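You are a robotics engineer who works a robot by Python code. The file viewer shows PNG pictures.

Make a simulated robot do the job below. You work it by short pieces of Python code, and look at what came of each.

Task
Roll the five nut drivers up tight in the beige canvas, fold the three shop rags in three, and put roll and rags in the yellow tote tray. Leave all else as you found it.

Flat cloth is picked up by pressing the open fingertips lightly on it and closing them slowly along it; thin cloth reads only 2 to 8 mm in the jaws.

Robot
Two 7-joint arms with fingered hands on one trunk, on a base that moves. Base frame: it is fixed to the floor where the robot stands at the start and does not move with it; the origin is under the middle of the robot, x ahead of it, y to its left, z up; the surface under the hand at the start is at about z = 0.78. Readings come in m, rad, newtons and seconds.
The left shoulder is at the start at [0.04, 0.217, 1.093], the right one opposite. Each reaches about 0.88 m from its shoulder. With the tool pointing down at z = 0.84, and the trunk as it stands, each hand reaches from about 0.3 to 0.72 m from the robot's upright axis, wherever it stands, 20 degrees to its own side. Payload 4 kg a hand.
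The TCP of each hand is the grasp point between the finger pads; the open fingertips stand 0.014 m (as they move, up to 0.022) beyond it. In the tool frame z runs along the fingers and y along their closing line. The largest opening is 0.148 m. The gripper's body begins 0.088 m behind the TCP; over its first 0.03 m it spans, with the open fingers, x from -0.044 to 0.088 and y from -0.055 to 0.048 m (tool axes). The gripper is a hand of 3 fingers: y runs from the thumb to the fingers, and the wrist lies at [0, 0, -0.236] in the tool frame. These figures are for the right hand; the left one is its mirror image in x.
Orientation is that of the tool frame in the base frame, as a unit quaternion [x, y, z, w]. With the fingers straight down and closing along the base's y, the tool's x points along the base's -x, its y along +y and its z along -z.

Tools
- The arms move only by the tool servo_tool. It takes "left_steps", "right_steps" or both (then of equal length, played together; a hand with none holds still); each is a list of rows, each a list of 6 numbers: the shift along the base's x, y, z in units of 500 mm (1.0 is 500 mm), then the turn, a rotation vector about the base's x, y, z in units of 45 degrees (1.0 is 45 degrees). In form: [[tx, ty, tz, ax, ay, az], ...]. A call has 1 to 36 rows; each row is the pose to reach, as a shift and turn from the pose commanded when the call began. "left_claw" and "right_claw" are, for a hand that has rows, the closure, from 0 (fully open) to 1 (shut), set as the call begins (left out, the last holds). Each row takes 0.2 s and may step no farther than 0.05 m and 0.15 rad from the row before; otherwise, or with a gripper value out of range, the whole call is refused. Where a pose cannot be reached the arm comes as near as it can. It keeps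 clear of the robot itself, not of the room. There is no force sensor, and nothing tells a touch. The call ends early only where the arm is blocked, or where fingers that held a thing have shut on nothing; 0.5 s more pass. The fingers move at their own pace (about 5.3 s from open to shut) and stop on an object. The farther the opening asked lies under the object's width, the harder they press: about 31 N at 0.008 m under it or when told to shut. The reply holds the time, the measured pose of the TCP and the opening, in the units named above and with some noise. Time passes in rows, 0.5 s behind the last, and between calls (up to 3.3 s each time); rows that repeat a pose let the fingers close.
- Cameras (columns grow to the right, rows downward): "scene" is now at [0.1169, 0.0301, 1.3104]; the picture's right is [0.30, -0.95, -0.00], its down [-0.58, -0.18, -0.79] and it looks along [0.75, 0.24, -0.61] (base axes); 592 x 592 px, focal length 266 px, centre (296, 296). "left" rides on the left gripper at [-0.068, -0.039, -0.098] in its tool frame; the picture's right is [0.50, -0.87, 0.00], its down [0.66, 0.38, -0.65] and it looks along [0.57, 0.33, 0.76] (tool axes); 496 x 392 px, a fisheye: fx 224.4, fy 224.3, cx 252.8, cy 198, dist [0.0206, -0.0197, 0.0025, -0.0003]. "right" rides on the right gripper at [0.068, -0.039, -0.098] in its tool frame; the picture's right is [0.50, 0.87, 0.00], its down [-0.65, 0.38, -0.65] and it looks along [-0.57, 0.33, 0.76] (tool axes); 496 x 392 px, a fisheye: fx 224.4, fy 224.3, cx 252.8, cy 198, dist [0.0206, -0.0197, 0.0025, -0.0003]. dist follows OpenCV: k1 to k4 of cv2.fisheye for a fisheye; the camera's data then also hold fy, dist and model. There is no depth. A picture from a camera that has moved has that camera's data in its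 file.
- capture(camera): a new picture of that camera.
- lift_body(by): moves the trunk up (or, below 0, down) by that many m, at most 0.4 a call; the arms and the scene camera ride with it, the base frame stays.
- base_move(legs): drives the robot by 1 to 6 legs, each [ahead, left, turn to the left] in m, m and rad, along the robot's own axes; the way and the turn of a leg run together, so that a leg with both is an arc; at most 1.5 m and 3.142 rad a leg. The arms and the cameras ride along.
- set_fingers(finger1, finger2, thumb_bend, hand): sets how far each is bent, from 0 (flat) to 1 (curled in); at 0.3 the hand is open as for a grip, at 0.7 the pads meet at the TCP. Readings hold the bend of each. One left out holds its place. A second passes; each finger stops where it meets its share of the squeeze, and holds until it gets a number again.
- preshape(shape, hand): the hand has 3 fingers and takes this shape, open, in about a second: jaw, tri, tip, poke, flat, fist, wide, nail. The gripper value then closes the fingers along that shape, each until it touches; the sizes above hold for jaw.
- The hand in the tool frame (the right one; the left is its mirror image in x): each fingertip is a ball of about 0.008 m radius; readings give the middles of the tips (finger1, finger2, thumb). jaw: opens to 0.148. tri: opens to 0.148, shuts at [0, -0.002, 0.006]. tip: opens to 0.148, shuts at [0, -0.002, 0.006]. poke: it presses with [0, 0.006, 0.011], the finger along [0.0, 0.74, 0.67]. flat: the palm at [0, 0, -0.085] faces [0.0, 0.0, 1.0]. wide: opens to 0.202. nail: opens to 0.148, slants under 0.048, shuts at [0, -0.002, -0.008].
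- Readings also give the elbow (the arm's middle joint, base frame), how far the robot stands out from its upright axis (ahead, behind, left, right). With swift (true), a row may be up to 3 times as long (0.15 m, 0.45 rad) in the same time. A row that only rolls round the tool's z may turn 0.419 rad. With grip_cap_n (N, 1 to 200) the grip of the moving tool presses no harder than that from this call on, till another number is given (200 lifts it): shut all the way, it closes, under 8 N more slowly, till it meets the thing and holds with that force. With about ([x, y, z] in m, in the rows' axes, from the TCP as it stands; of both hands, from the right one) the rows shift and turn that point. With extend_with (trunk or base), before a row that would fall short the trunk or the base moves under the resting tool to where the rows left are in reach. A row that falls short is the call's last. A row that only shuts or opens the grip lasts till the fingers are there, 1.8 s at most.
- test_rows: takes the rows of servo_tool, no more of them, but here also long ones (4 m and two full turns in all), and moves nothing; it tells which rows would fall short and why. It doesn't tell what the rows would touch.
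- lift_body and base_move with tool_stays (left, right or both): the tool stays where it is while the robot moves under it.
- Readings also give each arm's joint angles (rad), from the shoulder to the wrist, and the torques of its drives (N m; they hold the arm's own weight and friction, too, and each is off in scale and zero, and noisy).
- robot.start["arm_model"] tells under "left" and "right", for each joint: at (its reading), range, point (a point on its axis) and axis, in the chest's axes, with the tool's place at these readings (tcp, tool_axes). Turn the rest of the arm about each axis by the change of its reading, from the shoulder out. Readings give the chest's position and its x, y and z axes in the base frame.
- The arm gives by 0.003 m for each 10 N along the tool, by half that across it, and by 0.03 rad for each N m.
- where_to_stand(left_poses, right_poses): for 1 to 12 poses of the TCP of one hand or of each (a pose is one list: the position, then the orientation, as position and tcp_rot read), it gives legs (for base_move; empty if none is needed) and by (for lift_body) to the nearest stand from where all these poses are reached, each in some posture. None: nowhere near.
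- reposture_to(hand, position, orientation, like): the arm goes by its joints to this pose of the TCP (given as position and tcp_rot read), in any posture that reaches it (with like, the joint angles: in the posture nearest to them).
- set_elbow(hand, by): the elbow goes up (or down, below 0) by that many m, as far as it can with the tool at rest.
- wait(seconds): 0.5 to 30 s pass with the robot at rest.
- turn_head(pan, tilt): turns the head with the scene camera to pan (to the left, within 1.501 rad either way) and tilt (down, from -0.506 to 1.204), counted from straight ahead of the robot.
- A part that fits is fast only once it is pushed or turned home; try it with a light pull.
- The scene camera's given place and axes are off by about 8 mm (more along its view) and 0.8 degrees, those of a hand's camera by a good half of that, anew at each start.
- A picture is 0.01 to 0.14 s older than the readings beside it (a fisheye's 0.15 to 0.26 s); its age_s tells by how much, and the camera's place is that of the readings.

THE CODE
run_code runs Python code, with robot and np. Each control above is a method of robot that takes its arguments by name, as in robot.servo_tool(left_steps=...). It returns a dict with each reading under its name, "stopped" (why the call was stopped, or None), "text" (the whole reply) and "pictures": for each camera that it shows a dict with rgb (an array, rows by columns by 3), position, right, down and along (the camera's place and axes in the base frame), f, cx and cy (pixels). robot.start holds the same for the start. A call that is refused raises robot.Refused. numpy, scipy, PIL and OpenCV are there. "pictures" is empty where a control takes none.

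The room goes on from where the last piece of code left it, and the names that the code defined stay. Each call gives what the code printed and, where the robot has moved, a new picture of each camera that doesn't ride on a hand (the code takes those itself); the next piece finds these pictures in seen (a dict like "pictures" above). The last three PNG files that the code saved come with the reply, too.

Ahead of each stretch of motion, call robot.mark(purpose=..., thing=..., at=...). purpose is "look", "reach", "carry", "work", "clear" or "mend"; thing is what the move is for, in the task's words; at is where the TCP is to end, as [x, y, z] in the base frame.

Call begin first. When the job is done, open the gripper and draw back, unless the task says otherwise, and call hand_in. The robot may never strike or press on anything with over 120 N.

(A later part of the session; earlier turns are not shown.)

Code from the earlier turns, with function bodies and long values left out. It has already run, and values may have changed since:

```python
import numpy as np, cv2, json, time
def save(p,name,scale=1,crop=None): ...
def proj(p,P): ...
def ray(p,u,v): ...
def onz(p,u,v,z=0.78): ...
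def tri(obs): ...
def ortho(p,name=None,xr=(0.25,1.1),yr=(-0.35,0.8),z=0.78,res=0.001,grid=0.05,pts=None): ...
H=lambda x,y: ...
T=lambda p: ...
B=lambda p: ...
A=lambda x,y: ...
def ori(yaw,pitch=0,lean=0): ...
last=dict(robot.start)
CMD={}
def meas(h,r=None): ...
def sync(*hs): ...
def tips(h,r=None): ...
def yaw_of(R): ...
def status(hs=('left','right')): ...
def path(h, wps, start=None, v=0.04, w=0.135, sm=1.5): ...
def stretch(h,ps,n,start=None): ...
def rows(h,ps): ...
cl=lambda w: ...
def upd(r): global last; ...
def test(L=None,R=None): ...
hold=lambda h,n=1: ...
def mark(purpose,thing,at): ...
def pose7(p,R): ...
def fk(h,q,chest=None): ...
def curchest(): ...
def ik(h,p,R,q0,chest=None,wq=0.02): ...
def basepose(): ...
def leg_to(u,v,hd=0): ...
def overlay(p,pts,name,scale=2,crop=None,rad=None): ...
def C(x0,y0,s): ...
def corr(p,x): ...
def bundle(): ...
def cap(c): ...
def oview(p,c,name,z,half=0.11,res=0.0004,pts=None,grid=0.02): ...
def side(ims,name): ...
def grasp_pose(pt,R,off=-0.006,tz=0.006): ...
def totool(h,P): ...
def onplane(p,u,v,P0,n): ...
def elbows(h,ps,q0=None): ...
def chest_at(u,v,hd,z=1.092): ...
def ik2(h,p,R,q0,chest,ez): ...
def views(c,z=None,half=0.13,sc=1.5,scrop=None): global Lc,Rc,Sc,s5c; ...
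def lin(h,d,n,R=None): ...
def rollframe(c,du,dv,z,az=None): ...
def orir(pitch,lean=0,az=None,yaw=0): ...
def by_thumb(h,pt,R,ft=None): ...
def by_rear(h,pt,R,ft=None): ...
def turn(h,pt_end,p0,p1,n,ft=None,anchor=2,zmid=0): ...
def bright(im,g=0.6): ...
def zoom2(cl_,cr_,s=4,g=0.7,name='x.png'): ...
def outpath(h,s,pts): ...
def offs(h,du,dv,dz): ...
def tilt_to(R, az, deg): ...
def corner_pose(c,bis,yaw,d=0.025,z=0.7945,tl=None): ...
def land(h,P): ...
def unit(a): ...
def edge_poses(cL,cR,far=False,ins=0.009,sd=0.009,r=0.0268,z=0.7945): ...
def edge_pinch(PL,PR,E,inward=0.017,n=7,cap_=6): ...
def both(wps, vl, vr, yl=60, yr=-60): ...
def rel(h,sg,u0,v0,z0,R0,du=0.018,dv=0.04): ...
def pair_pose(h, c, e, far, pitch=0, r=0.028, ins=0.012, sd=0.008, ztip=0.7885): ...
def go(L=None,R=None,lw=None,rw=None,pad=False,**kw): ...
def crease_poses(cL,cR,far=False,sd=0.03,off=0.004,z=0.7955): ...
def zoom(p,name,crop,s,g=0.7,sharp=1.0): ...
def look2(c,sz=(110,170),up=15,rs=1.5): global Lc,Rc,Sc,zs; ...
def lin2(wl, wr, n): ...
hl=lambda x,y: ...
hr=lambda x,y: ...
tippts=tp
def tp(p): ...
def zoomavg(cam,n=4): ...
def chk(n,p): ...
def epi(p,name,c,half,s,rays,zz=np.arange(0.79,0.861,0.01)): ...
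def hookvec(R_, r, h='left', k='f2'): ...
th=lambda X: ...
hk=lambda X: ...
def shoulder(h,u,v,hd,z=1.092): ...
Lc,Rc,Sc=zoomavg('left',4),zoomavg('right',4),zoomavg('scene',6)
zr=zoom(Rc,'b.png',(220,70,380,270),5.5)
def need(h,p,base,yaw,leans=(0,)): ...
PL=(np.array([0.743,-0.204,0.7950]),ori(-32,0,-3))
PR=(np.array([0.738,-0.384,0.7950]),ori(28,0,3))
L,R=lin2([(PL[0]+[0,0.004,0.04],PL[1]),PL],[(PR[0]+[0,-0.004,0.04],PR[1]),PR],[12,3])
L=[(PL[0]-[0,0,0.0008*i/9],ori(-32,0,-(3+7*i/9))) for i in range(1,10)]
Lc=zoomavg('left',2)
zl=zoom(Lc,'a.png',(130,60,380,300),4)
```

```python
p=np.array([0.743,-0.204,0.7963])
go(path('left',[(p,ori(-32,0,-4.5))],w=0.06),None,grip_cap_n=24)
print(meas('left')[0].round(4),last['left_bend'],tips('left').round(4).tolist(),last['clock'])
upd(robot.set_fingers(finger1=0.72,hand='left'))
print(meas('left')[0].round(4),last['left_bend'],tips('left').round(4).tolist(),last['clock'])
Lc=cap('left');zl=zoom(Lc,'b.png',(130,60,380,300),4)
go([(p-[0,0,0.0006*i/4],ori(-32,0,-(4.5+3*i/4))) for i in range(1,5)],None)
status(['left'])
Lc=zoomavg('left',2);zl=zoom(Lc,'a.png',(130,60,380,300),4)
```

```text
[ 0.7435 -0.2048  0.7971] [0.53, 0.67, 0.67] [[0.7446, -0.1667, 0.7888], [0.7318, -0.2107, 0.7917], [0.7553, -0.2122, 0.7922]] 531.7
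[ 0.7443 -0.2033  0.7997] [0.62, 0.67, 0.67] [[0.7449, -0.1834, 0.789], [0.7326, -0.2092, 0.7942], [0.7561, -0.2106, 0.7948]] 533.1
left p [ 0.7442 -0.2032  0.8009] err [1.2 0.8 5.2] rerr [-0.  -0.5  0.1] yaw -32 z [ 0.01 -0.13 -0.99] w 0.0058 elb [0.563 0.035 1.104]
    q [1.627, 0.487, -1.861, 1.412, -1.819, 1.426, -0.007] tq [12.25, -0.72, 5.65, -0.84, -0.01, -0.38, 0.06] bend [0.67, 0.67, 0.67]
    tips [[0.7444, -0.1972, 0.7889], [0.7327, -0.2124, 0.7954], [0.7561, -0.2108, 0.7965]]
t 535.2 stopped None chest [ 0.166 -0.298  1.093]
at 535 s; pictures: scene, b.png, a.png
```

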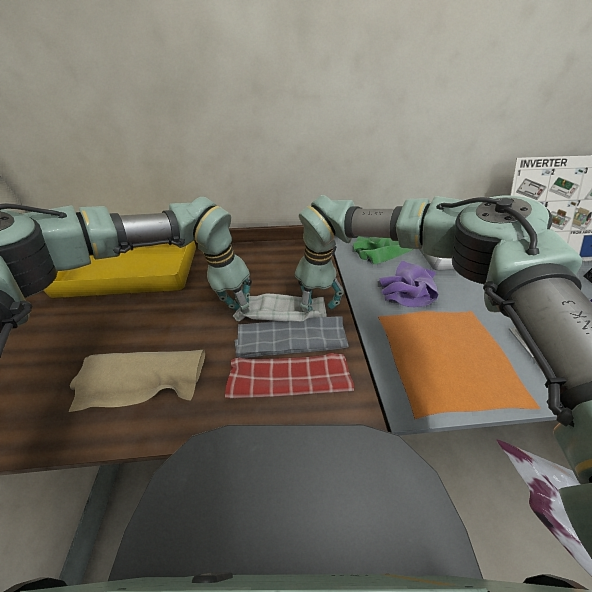

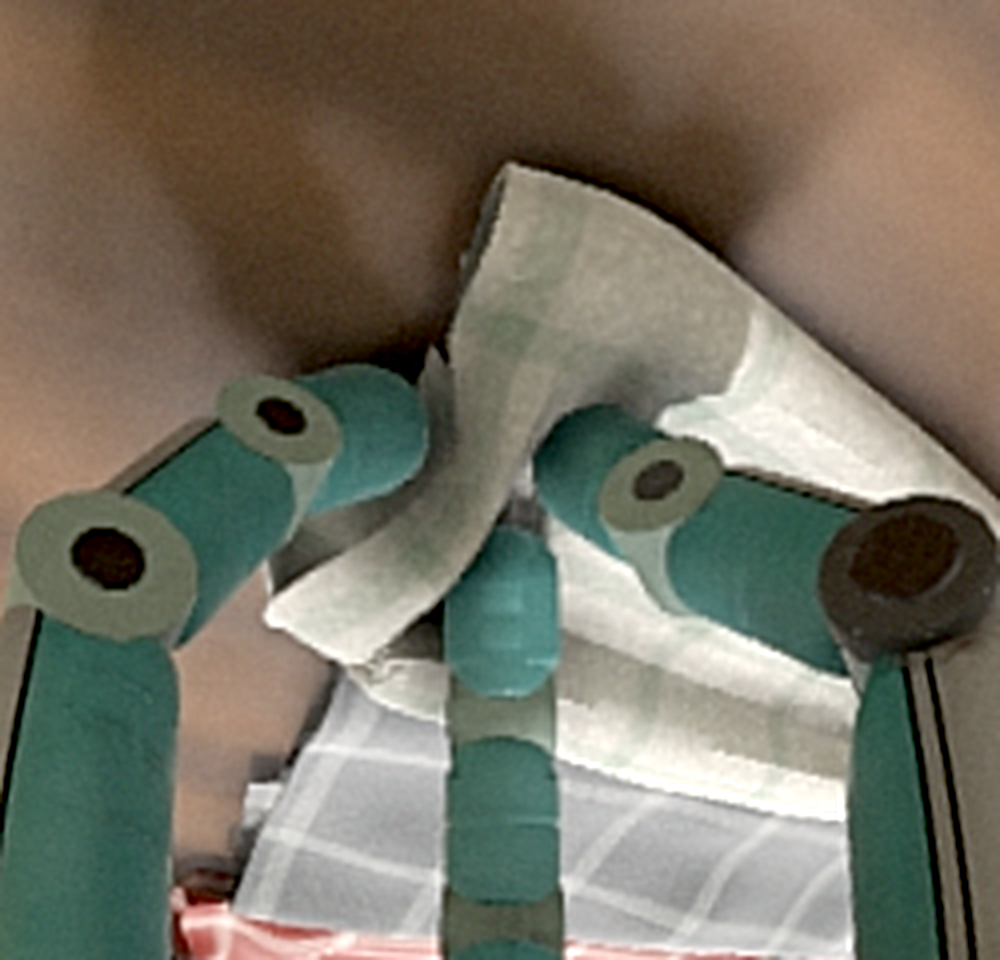

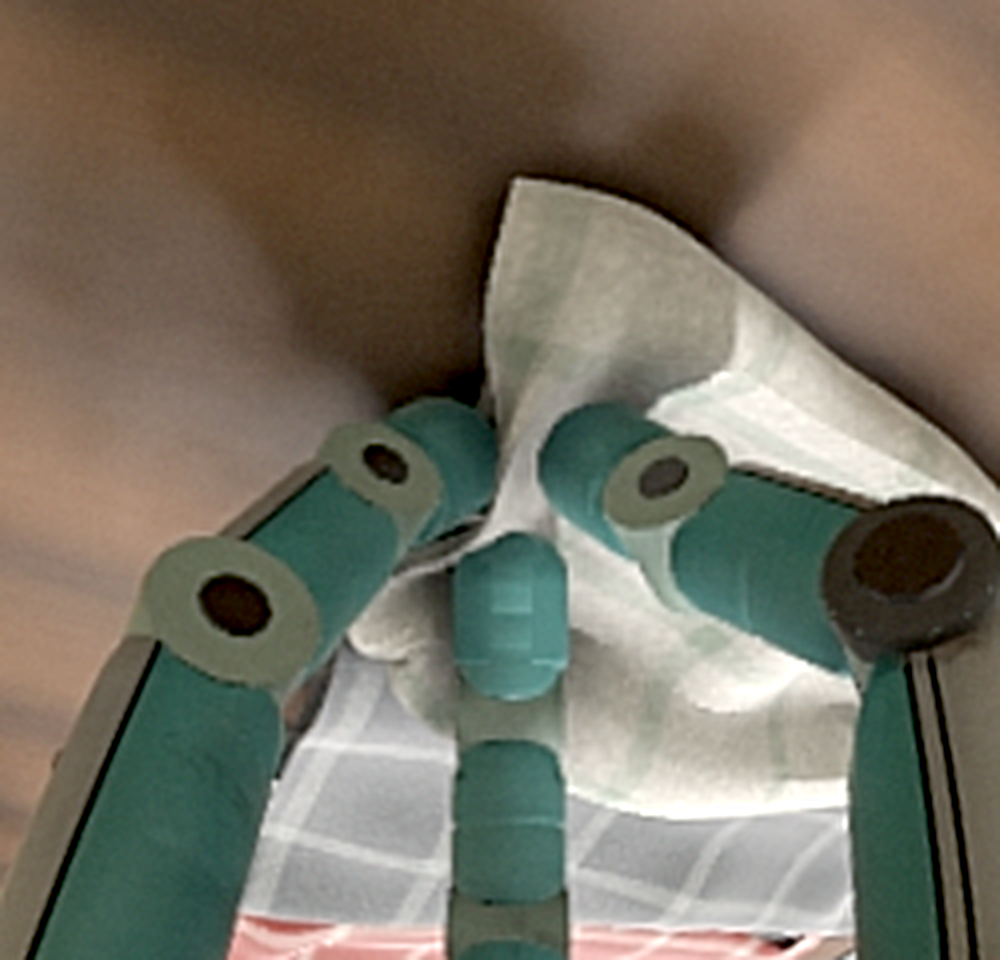

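```python
pl=np.array([0.743,-0.204,0.7975]);pr=np.array([0.738,-0.384,0.7962])
go([(pl,ori(-32,0,-6))]*2+[(pl+[0,0,0.0005],ori(-32,0,-4))]*2,None,lw=0,grip_cap_n=12)
status(['left'])
Lc=zoomavg('left',2);zl=zoom(Lc,'a.png',(130,60,380,300),4)
go(None,[(pr,ori(28,0,2))],grip_cap_n=20)
upd(robot.set_fingers(finger1=0.72,hand='right'))
print(meas('right')[0].round(4),last['right_bend'],tips('right').round(4).tolist(),last['clock'])
go(None,[(pr,ori(28,0,2+0.4*i)) for i in range(1,5)])
status(['right'])
Rc=zoomavg('right',2);zr=zoom(Rc,'b.png',(130,60,380,300),4)
```

```text
left p [ 0.7441 -0.2048  0.7998] err [ 1.1 -0.8  1.8] rerr [-0.2 -0.3 -0. ] yaw -32 z [ 0.01 -0.07 -1.  ] w 0.0 elb [0.568 0.022 1.11 ]
    q [1.646, 0.45, -1.892, 1.401, -1.84, 1.461, 0.009] tq [15.87, 0.15, 5.81, -2.22, -0.4, 0.26, -0.01] bend [0.68, 0.69, 0.69]
    tips [[0.7429, -0.1966, 0.7895], [0.7381, -0.2121, 0.7938], [0.7513, -0.2098, 0.7948]]
t 536.5 stopped None chest [ 0.167 -0.299  1.093]
[ 0.7372 -0.3844  0.7971] [0.54, 0.67, 0.67] [[0.7352, -0.4209, 0.7891], [0.7256, -0.3773, 0.7929], [0.748, -0.3779, 0.7925]] 537.9
right p [ 0.7374 -0.3849  0.7974] err [-0.6 -0.9  1.2] rerr [-0.5 -0.1  0. ] yaw 28 z [ 0.    0.05 -1.  ] w 0.0302 elb [ 0.544 -0.592  1.106]
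    q [1.63, 0.208, -1.894, 1.225, -1.81, 1.491, -0.019] tq [18.38, 0.25, 6.09, -1.27, 0.12, -0.44, -0.14] bend [0.54, 0.67, 0.67]
    tips [[0.7355, -0.4212, 0.7886], [0.7259, -0.3776, 0.7934], [0.7482, -0.3783, 0.793]]
t 538.9 stopped None chest [ 0.167 -0.299  1.093]
at 539 s; pictures: scene, a.png, b.png
```

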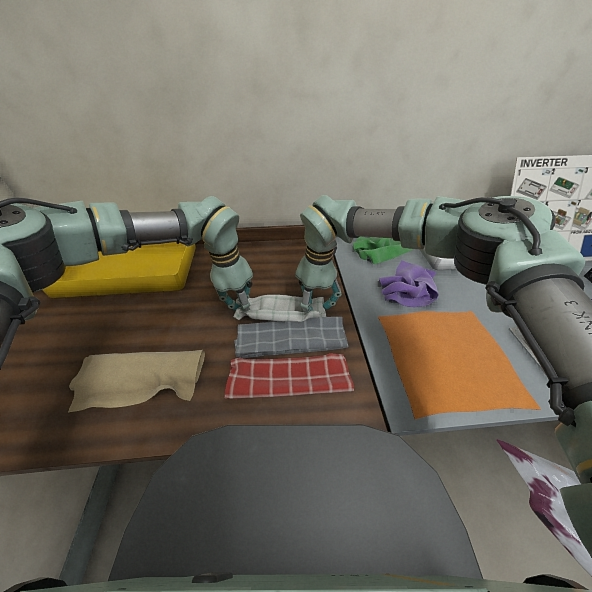

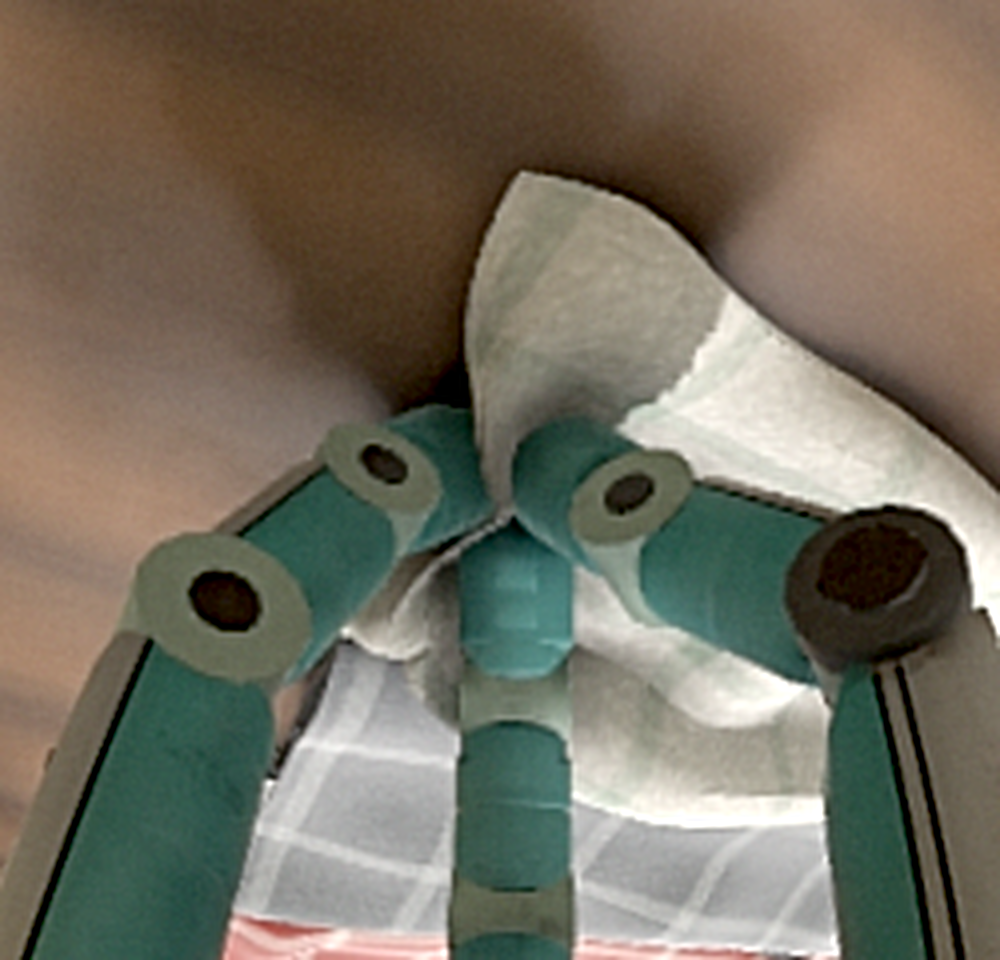

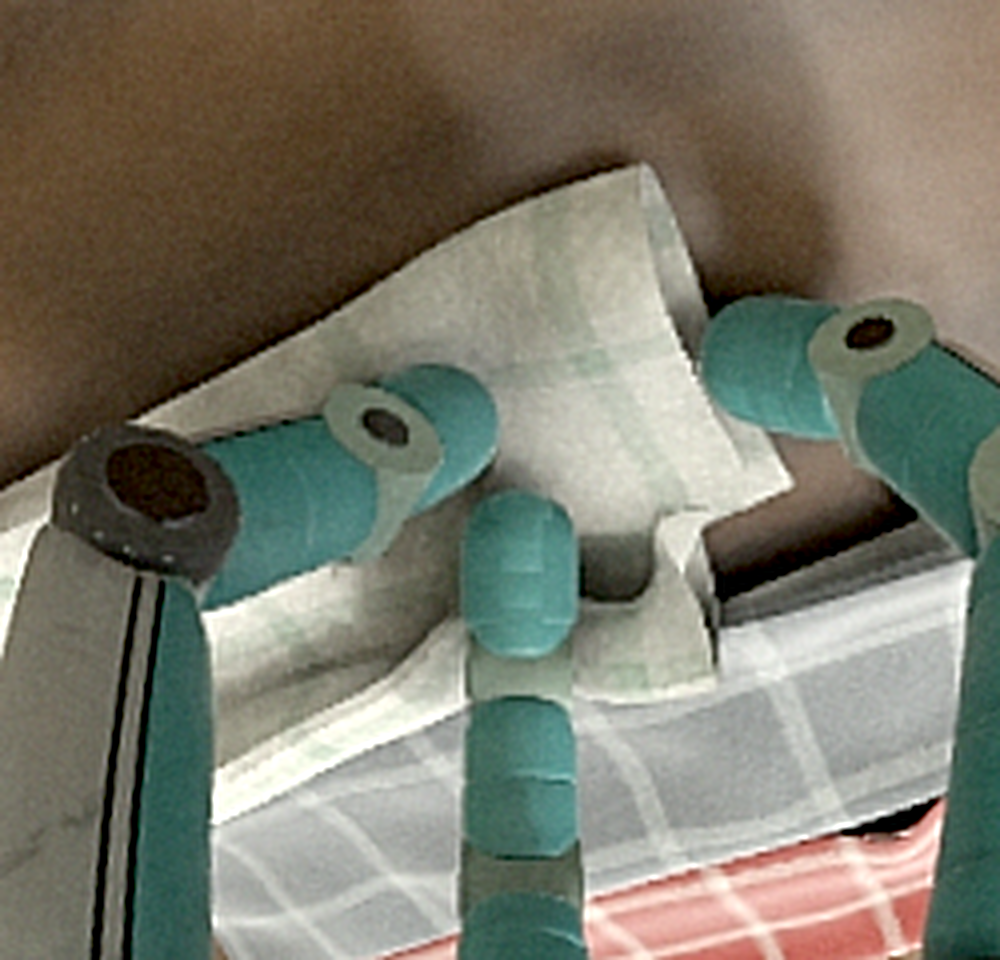

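```python
upd(robot.set_fingers(finger1=0.72,hand='right'))
print(meas('right')[0].round(4),last['right_bend'],tips('right').round(4).tolist(),last['clock'])
Rc=cap('right');zr=zoom(Rc,'a.png',(130,60,380,300),4)
```

```text
[ 0.7377 -0.3853  0.7988] [0.57, 0.67, 0.67] [[0.7368, -0.4167, 0.7895], [0.7258, -0.3782, 0.7932], [0.7504, -0.3787, 0.7925]] 539.7
at 540 s; pictures: scene, a.png
```

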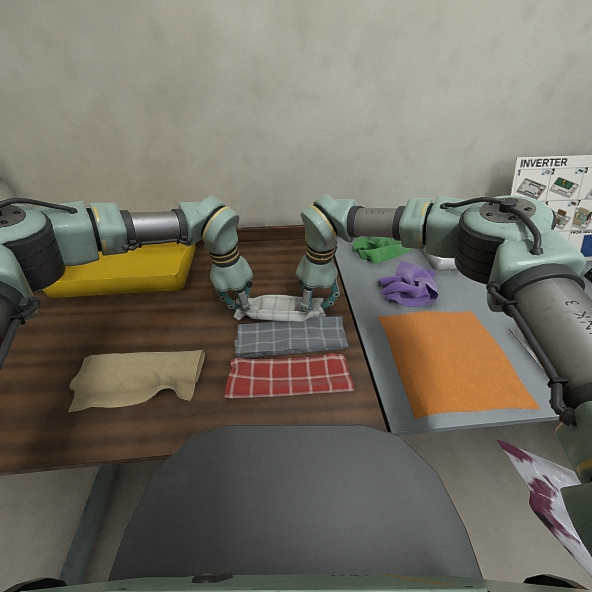

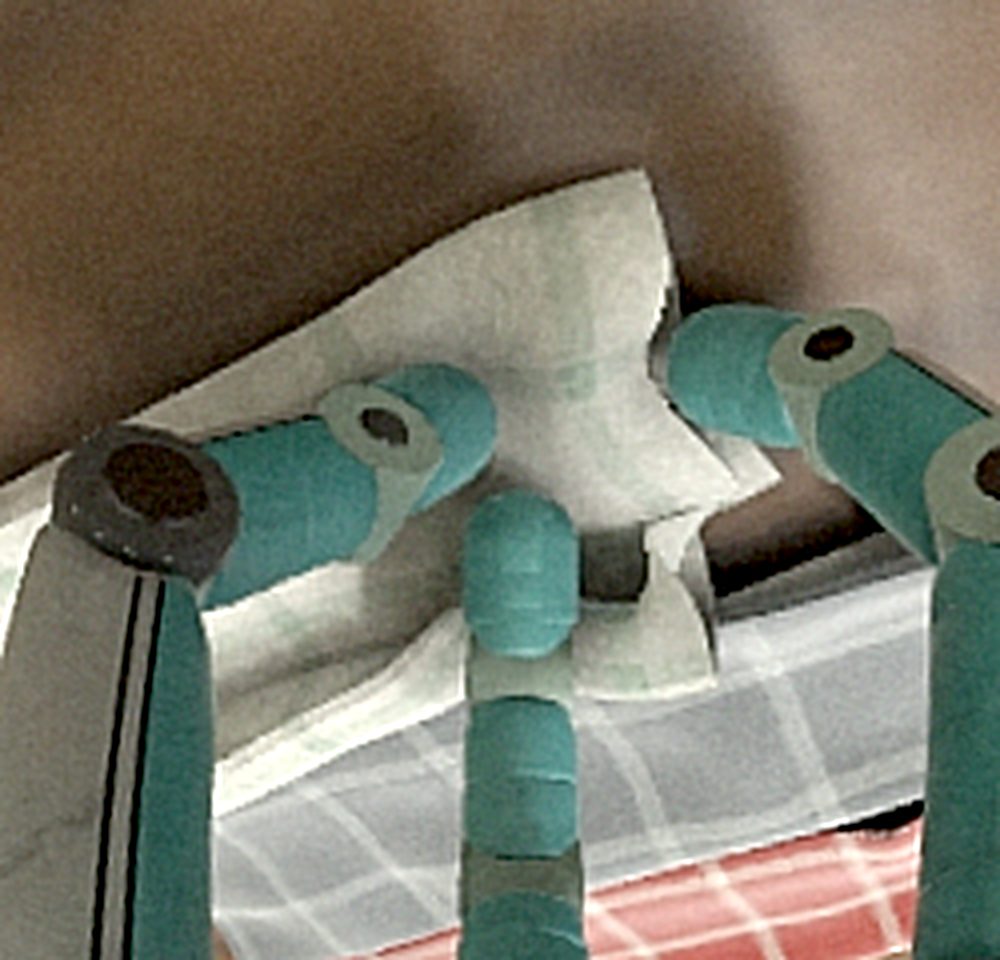

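```python
pr=np.array([0.738,-0.384,0.7972])
go(None,[(pr,ori(28,0,3.6))],grip_cap_n=36)
upd(robot.set_fingers(finger1=0.72,hand='right'))
print(meas('right')[0].round(4),last['right_bend'],tips('right').round(4).tolist(),last['clock'])
Rc=cap('right');zr=zoom(Rc,'a.png',(130,60,380,300),4)
```

```text
[ 0.7372 -0.3855  0.7994] [0.65, 0.67, 0.67] [[0.7375, -0.3997, 0.7901], [0.7264, -0.3767, 0.7942], [0.75, -0.3789, 0.7932]] 541.6
at 542 s; pictures: scene, a.png
```

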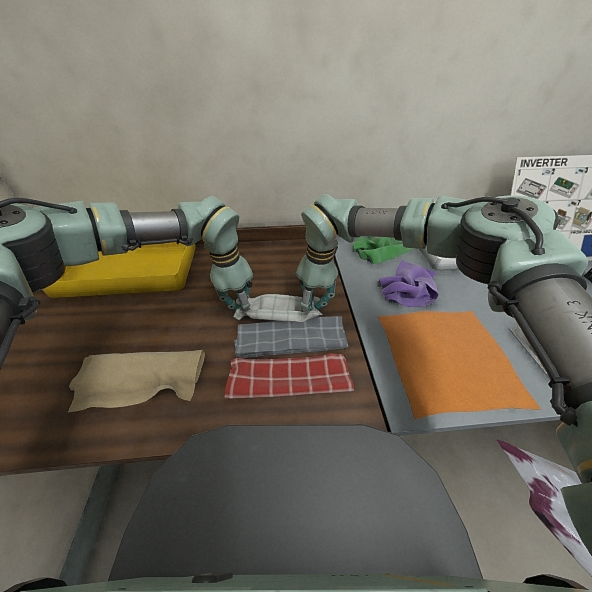

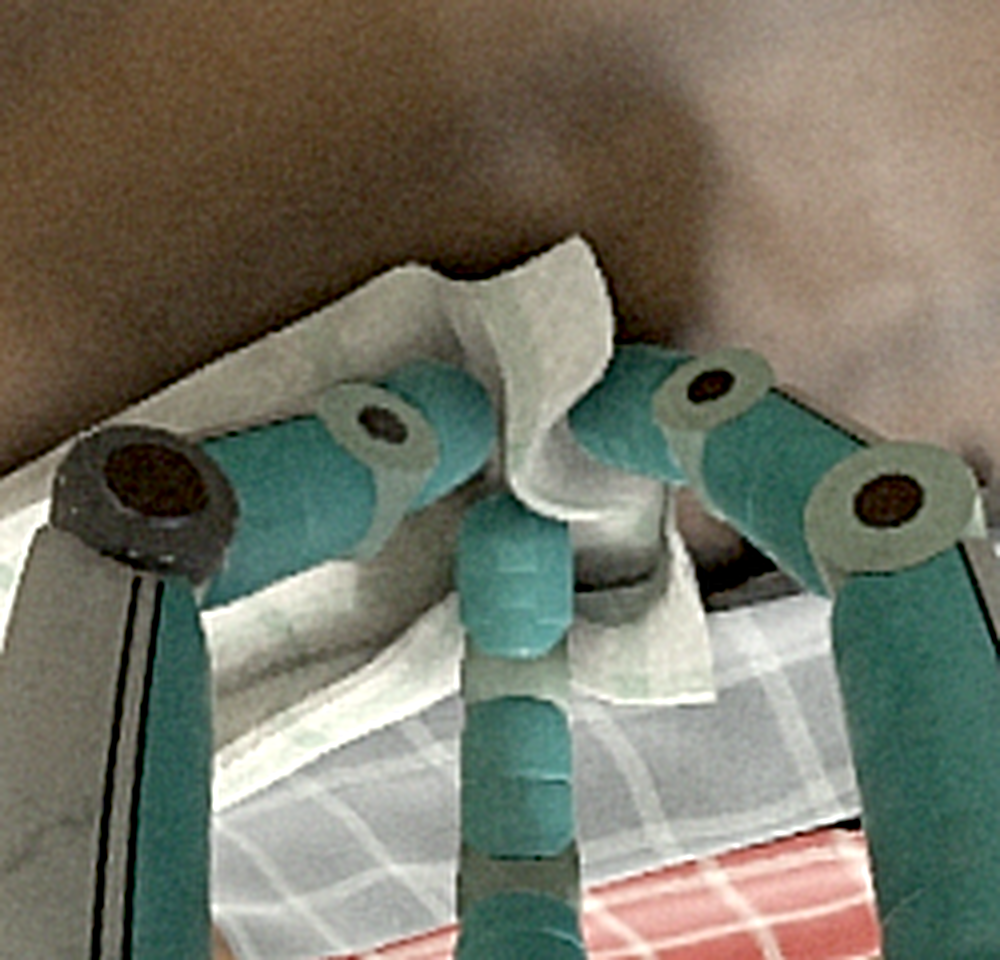

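```python
go(None,[(pr+[0,0,0.0003],ori(28,0,4))]*2,rw=0,grip_cap_n=12)
print(last['right_bend'],last['right_gripper_width'])
mark('carry','white shop rag',(0.945,0.22,0.82))
L,R=lin2([((0.747,-0.206,0.81),ori(-32,0,-4)),((0.758,-0.212,0.845),ori(-32,5,-4))],[((0.742,-0.382,0.81),ori(28,0,4)),((0.753,-0.376,0.845),ori(28,5,4))],[2,3])
go(L,R)
status()
Lc,Rc,Sc=zoomavg('left',2),zoomavg('right',2),zoomavg('scene',3)
side([cv2.resize(Lc['rgb'],None,fx=1.6,fy=1.6,interpolation=cv2.INTER_CUBIC),cv2.resize(Rc['rgb'],None,fx=1.6,fy=1.6,interpolation=cv2.INTER_CUBIC)],'h.png')
zs=zoom(Sc,'s.png',(200,250,370,350),7)
```

```text
[0.68, 0.68, 0.68] 0.0006
left p [ 0.759  -0.2132  0.8456] err [ 1.  -1.2  0.6] rerr [-0.1  0.  -0.1] yaw -32 z [ 0.09 -0.07 -0.99] w 0.0 elb [0.565 0.021 1.138]
    q [1.728, 0.447, -1.88, 1.436, -1.866, 1.478, 0.045] tq [18.19, 0.58, 7.47, -2.45, -0.56, -0.19, -0.04] bend [0.68, 0.71, 0.69]
    tips [[0.7587, -0.205, 0.8352], [0.7551, -0.2204, 0.841], [0.7659, -0.2177, 0.841]]
right p [ 0.7524 -0.3762  0.8447] err [-0.6 -0.2 -0.3] rerr [-0.   0.4 -0.1] yaw 28 z [ 0.08  0.07 -0.99] w 0.0 elb [ 0.542 -0.594  1.135]
    q [1.707, 0.216, -1.866, 1.267, -1.822, 1.489, 0.019] tq [21.06, 0.6, 6.0, -0.94, 0.01, -0.31, -0.06] bend [0.68, 0.71, 0.68]
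    tips [[0.751, -0.3839, 0.8338], [0.7497, -0.367, 0.8395], [0.7602, -0.3713, 0.8397]]
t 545.5 stopped None chest [ 0.168 -0.299  1.093]
at 546 s; pictures: scene, h.png, s.png
```

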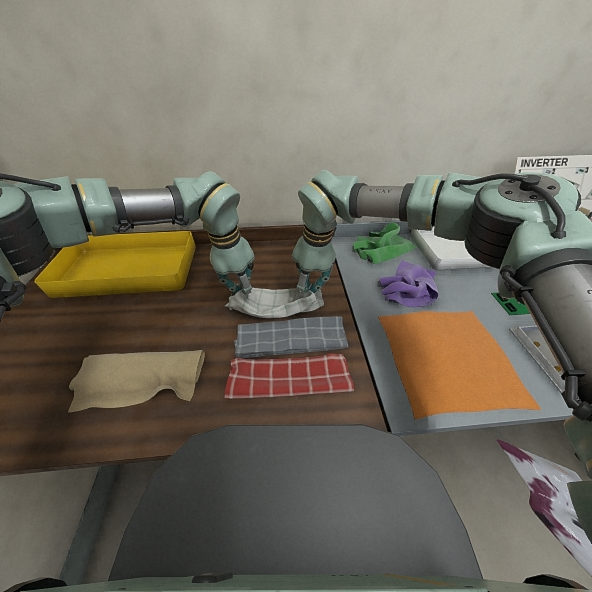

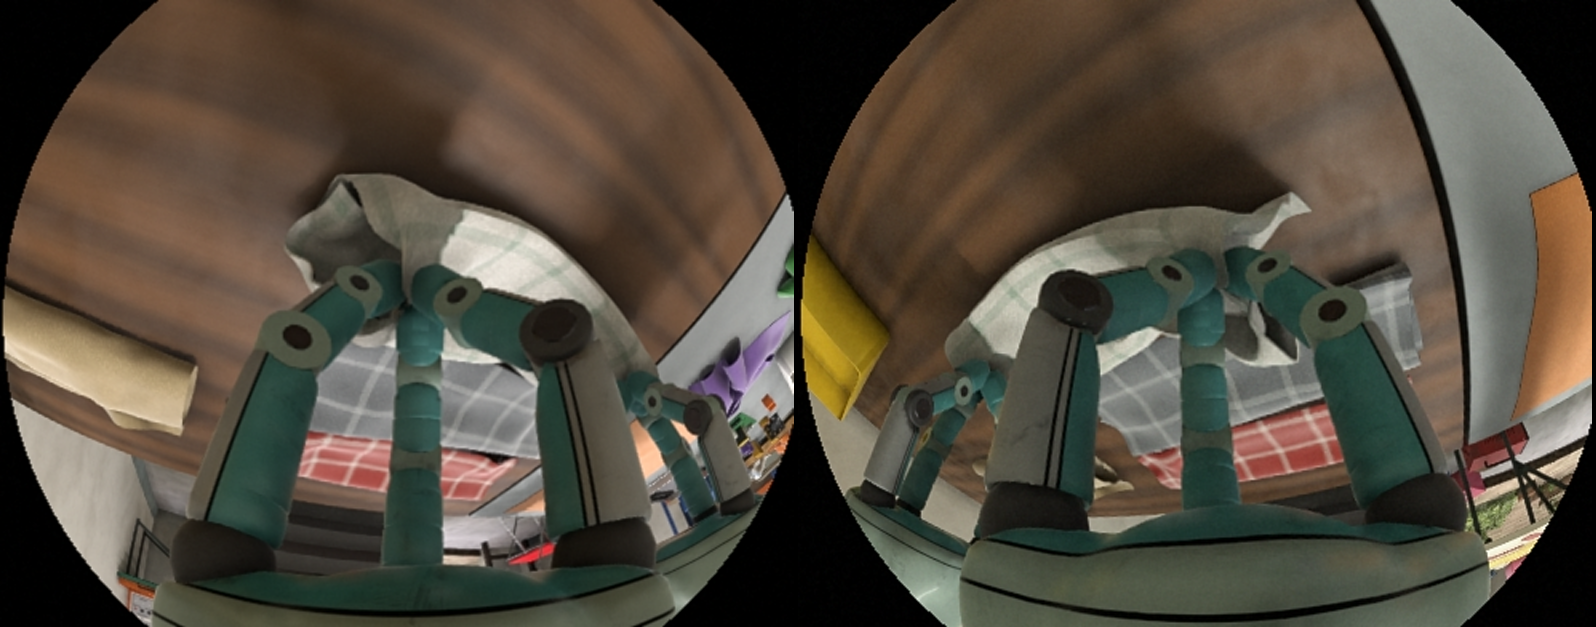

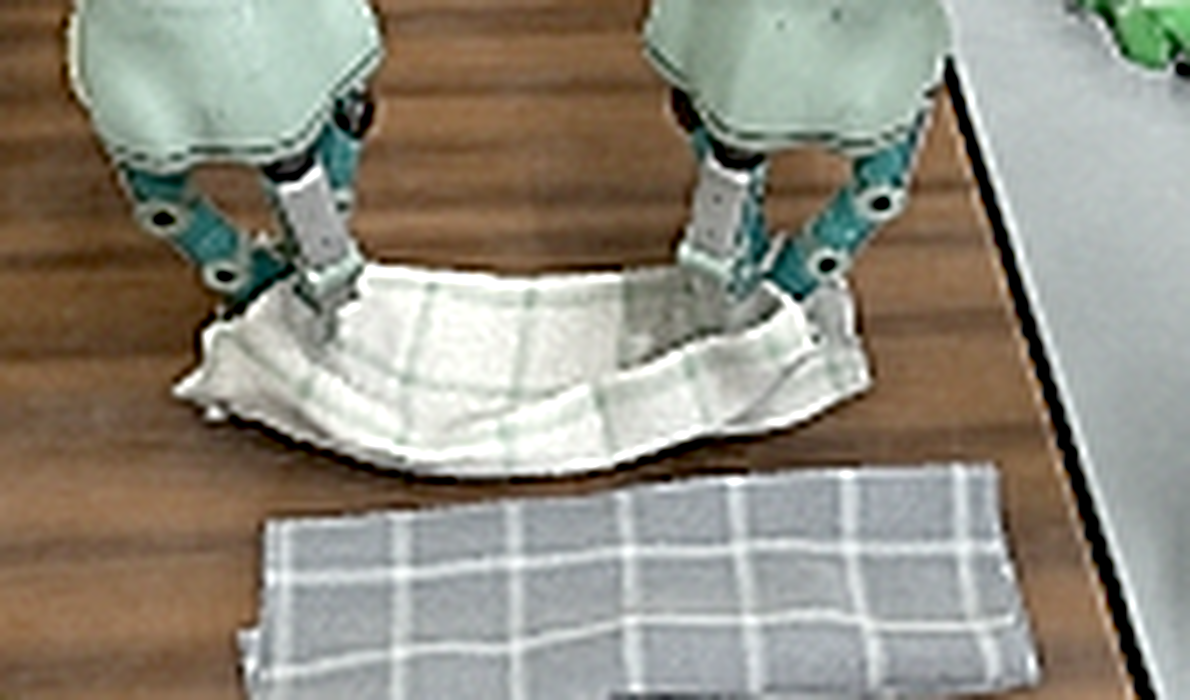

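```python
Lc,Rc,Sc=zoomavg('left',6),zoomavg('right',6),zoomavg('scene',8)
zl=zoom(Lc,'a.png',(160,90,340,250),6,g=0.6)
zr=zoom(Rc,'b.png',(190,100,370,260),6,g=0.6)
zs=zoom(Sc,'s.png',(215,270,335,330),10,g=1.0)
```

```text
at 546 s; pictures: a.png, b.png, s.png
```

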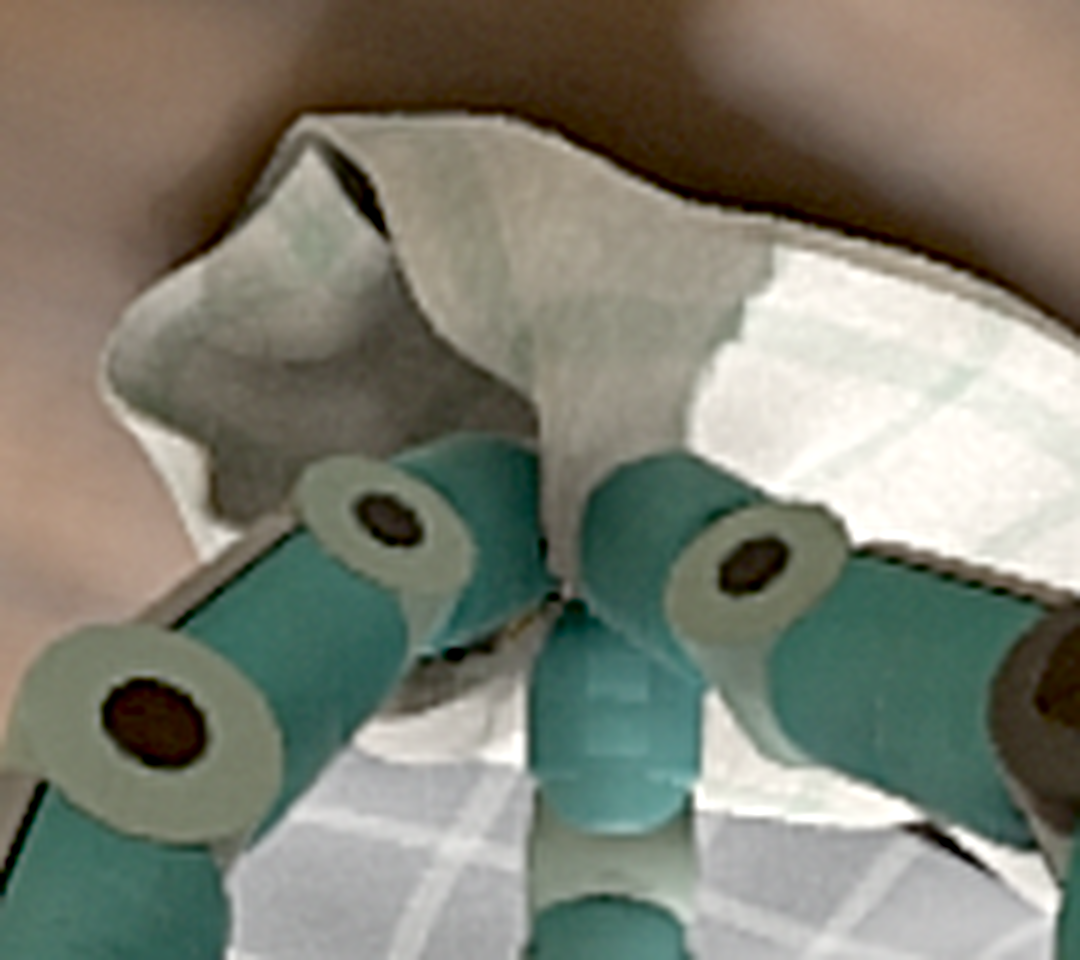

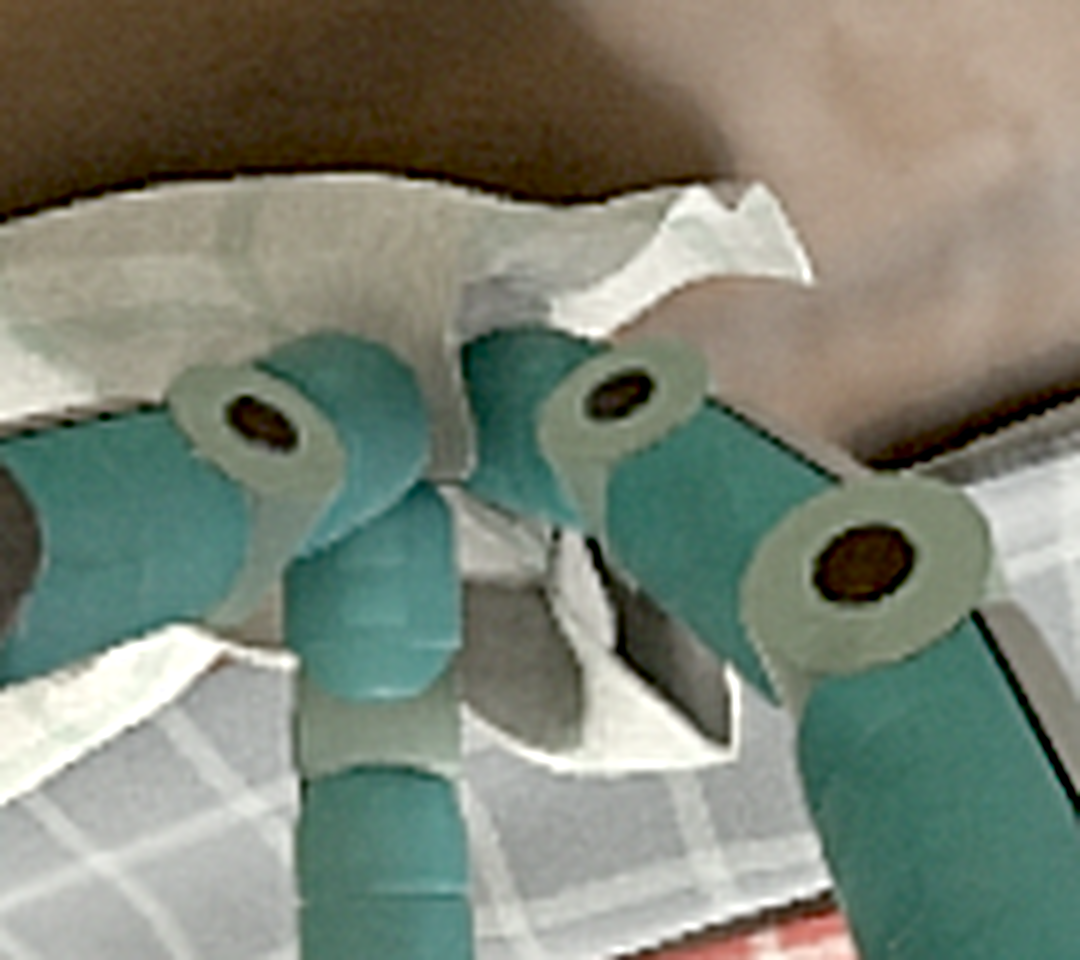

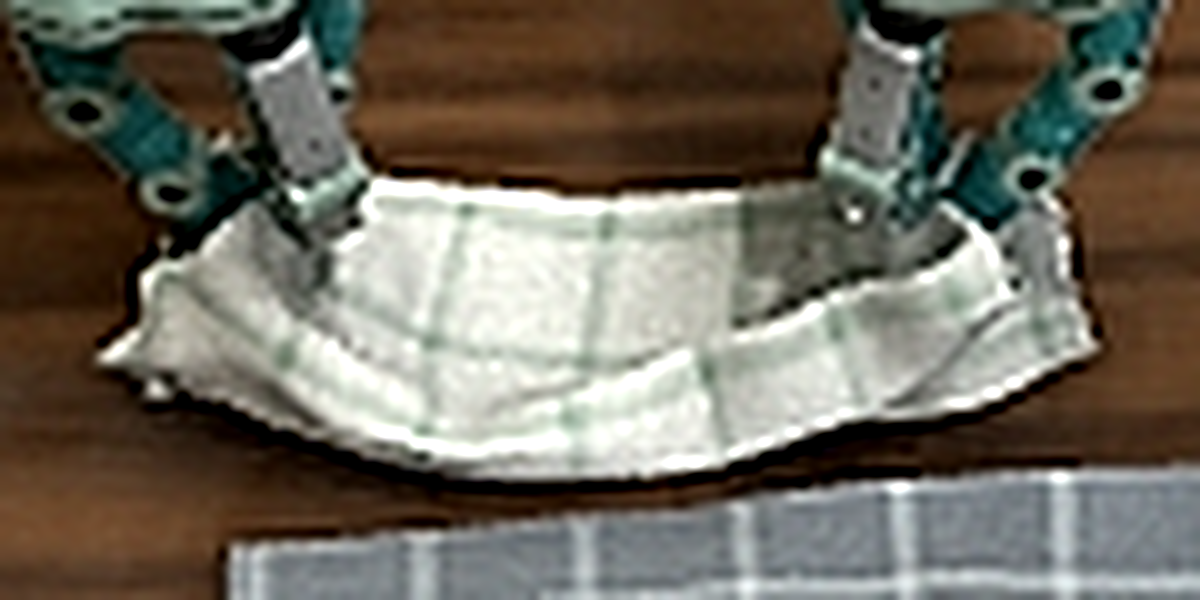

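```python
L,R=lin2([((0.760,-0.215,0.872),ori(-32,5,-4))],[((0.755,-0.373,0.872),ori(28,5,4))],[4])
go(L,R)
Lc,Rc,Sc=zoomavg('left',4),zoomavg('right',4),zoomavg('scene',8)
side([cv2.resize(Lc['rgb'],None,fx=1.6,fy=1.6,interpolation=cv2.INTER_CUBIC),cv2.resize(Rc['rgb'],None,fx=1.6,fy=1.6,interpolation=cv2.INTER_CUBIC)],'h.png')
zs=zoom(Sc,'s.png',(215,260,335,330),10,g=1.0)
```

```text
at 548 s; pictures: scene, h.png, s.png
```

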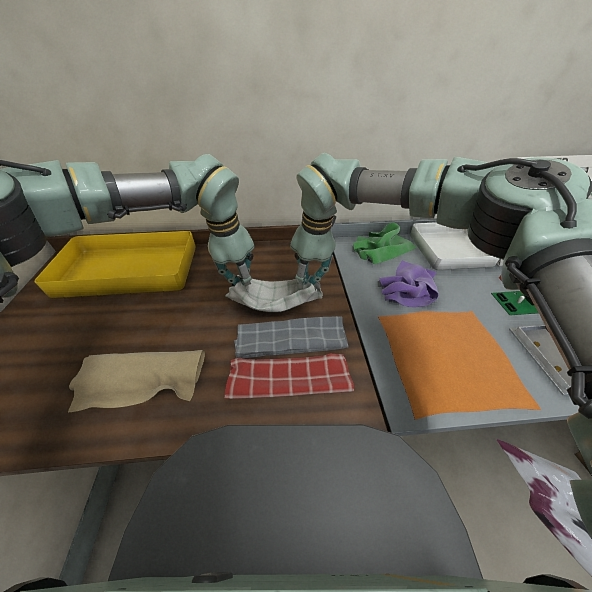

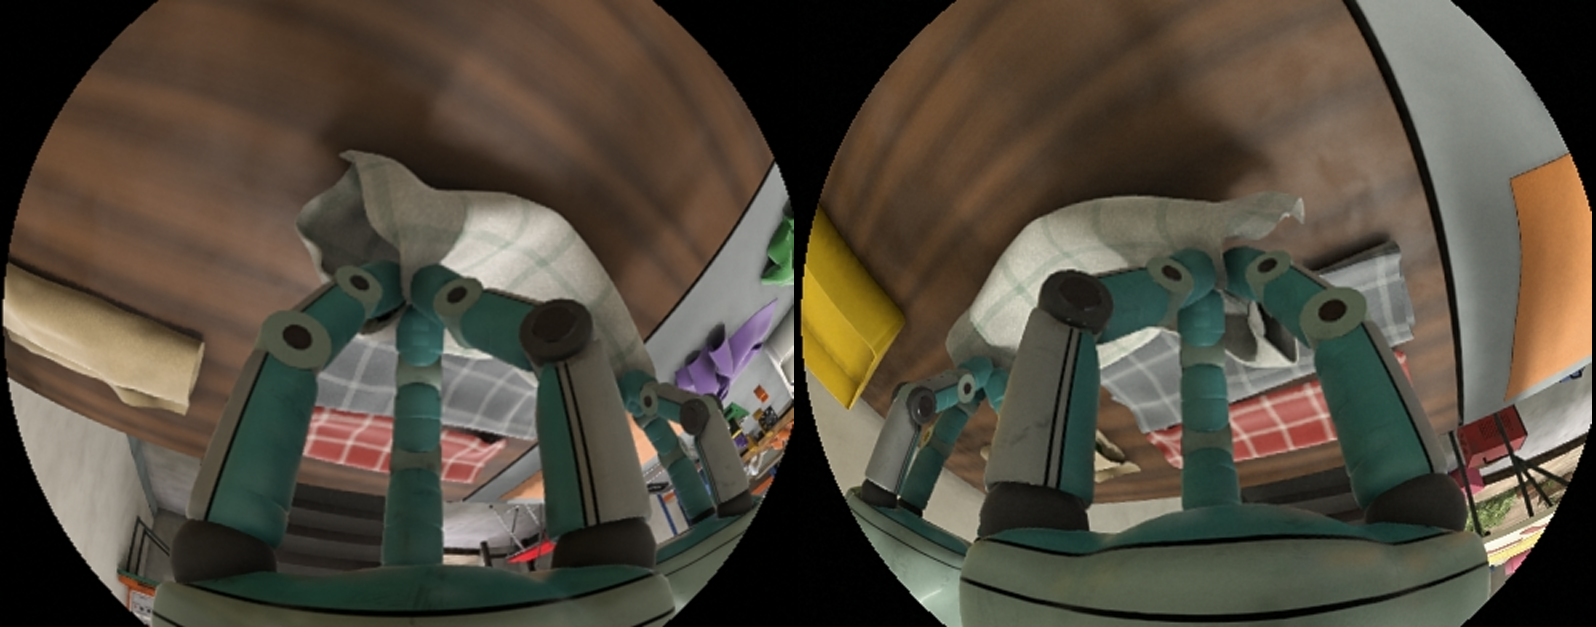

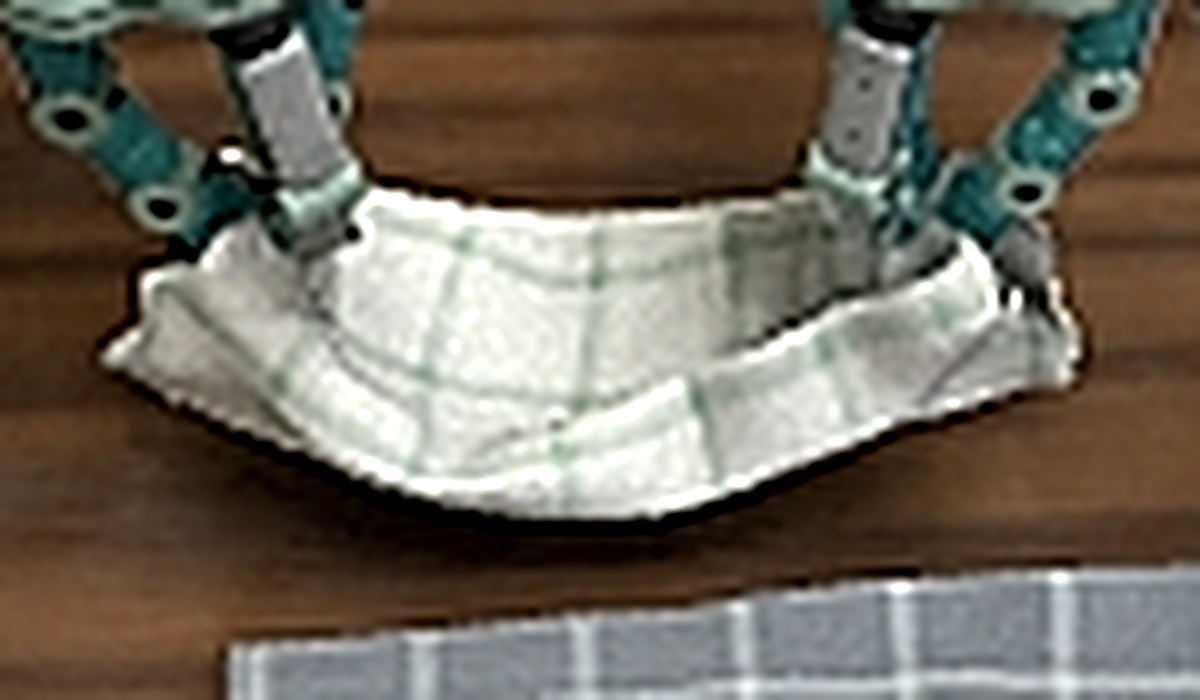

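```python
mark('mend','white shop rag',(0.775,-0.20,0.803))
L,R=lin2([((0.768,-0.212,0.84),ori(-32,3,-4)),((0.776,-0.200,0.804),ori(-32,0,0))],[((0.764,-0.376,0.84),ori(28,3,4)),((0.772,-0.388,0.803),ori(28,0,0))],[3,4])
go(L,R)
pL,RL=CMD['left'];pR,RR=CMD['right']
L=[(pL+np.array([0,0.002,0.001])*i,RL) for i in range(1,6)];R=[(pR+np.array([0,-0.002,0.001])*i,RR) for i in range(1,6)]
L+=path('left',[((0.765,-0.185,0.835),ori(-22,0,0)),((0.745,-0.19,0.855),ori(0,0,0))],start=L[-1],v=0.02);R+=path('right',[((0.76,-0.403,0.835),ori(20,0,0)),((0.74,-0.40,0.855),ori(0,0,0))],start=R[-1],v=0.02)
go(L,R,lw=0.044,rw=0.044)
status()
Lc,Rc,Sc=zoomavg('left',3),zoomavg('right',3),zoomavg('scene',6)
side([cv2.resize(Lc['rgb'],None,fx=1.6,fy=1.6,interpolation=cv2.INTER_CUBIC),cv2.resize(Rc['rgb'],None,fx=1.6,fy=1.6,interpolation=cv2.INTER_CUBIC)],'h.png')
zs=zoom(Sc,'s.png',(215,260,335,330),10,g=1.0)
a=ortho(Lc,None,(0.66,0.88),(-0.45,-0.1),0.787,0.0005,0.02);b=ortho(Rc,None,(0.66,0.88),(-0.5,-0.15),0.787,0.0005,0.02)
side([a,b],'c.png')
```

```text
left p [ 0.7463 -0.1908  0.8557] err [ 1.3 -0.8  0.7] rerr [-0.2  0.  -0.2] yaw -0 z [-0. -0. -1.] w 0.0446 elb [0.564 0.021 1.146]
    q [1.752, 0.447, -1.888, 1.401, -1.855, 1.625, 0.494] tq [17.75, 1.13, 6.88, -2.86, -0.38, 0.11, 0.01] bend [0.58, 0.58, 0.58]
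    tips [[0.731, -0.1647, 0.8497], [0.7318, -0.217, 0.85], [0.7764, -0.1915, 0.8498]]
right p [ 0.7386 -0.3998  0.8545] err [-1.4  0.2 -0.5] rerr [-0.1  0.2  0.2] yaw 0 z [-0. -0. -1.] w 0.0438 elb [ 0.539 -0.595  1.145]
    q [1.738, 0.216, -1.892, 1.239, -1.808, 1.625, 0.408] tq [21.22, 0.44, 6.13, -1.67, 0.12, -0.07, -0.06] bend [0.58, 0.58, 0.58]
    tips [[0.7234, -0.4266, 0.8483], [0.7234, -0.373, 0.8491], [0.7688, -0.3995, 0.8482]]
t 552.9 stopped None chest [ 0.167 -0.299  1.093]
at 553 s; pictures: scene, h.png, s.png, c.png
```

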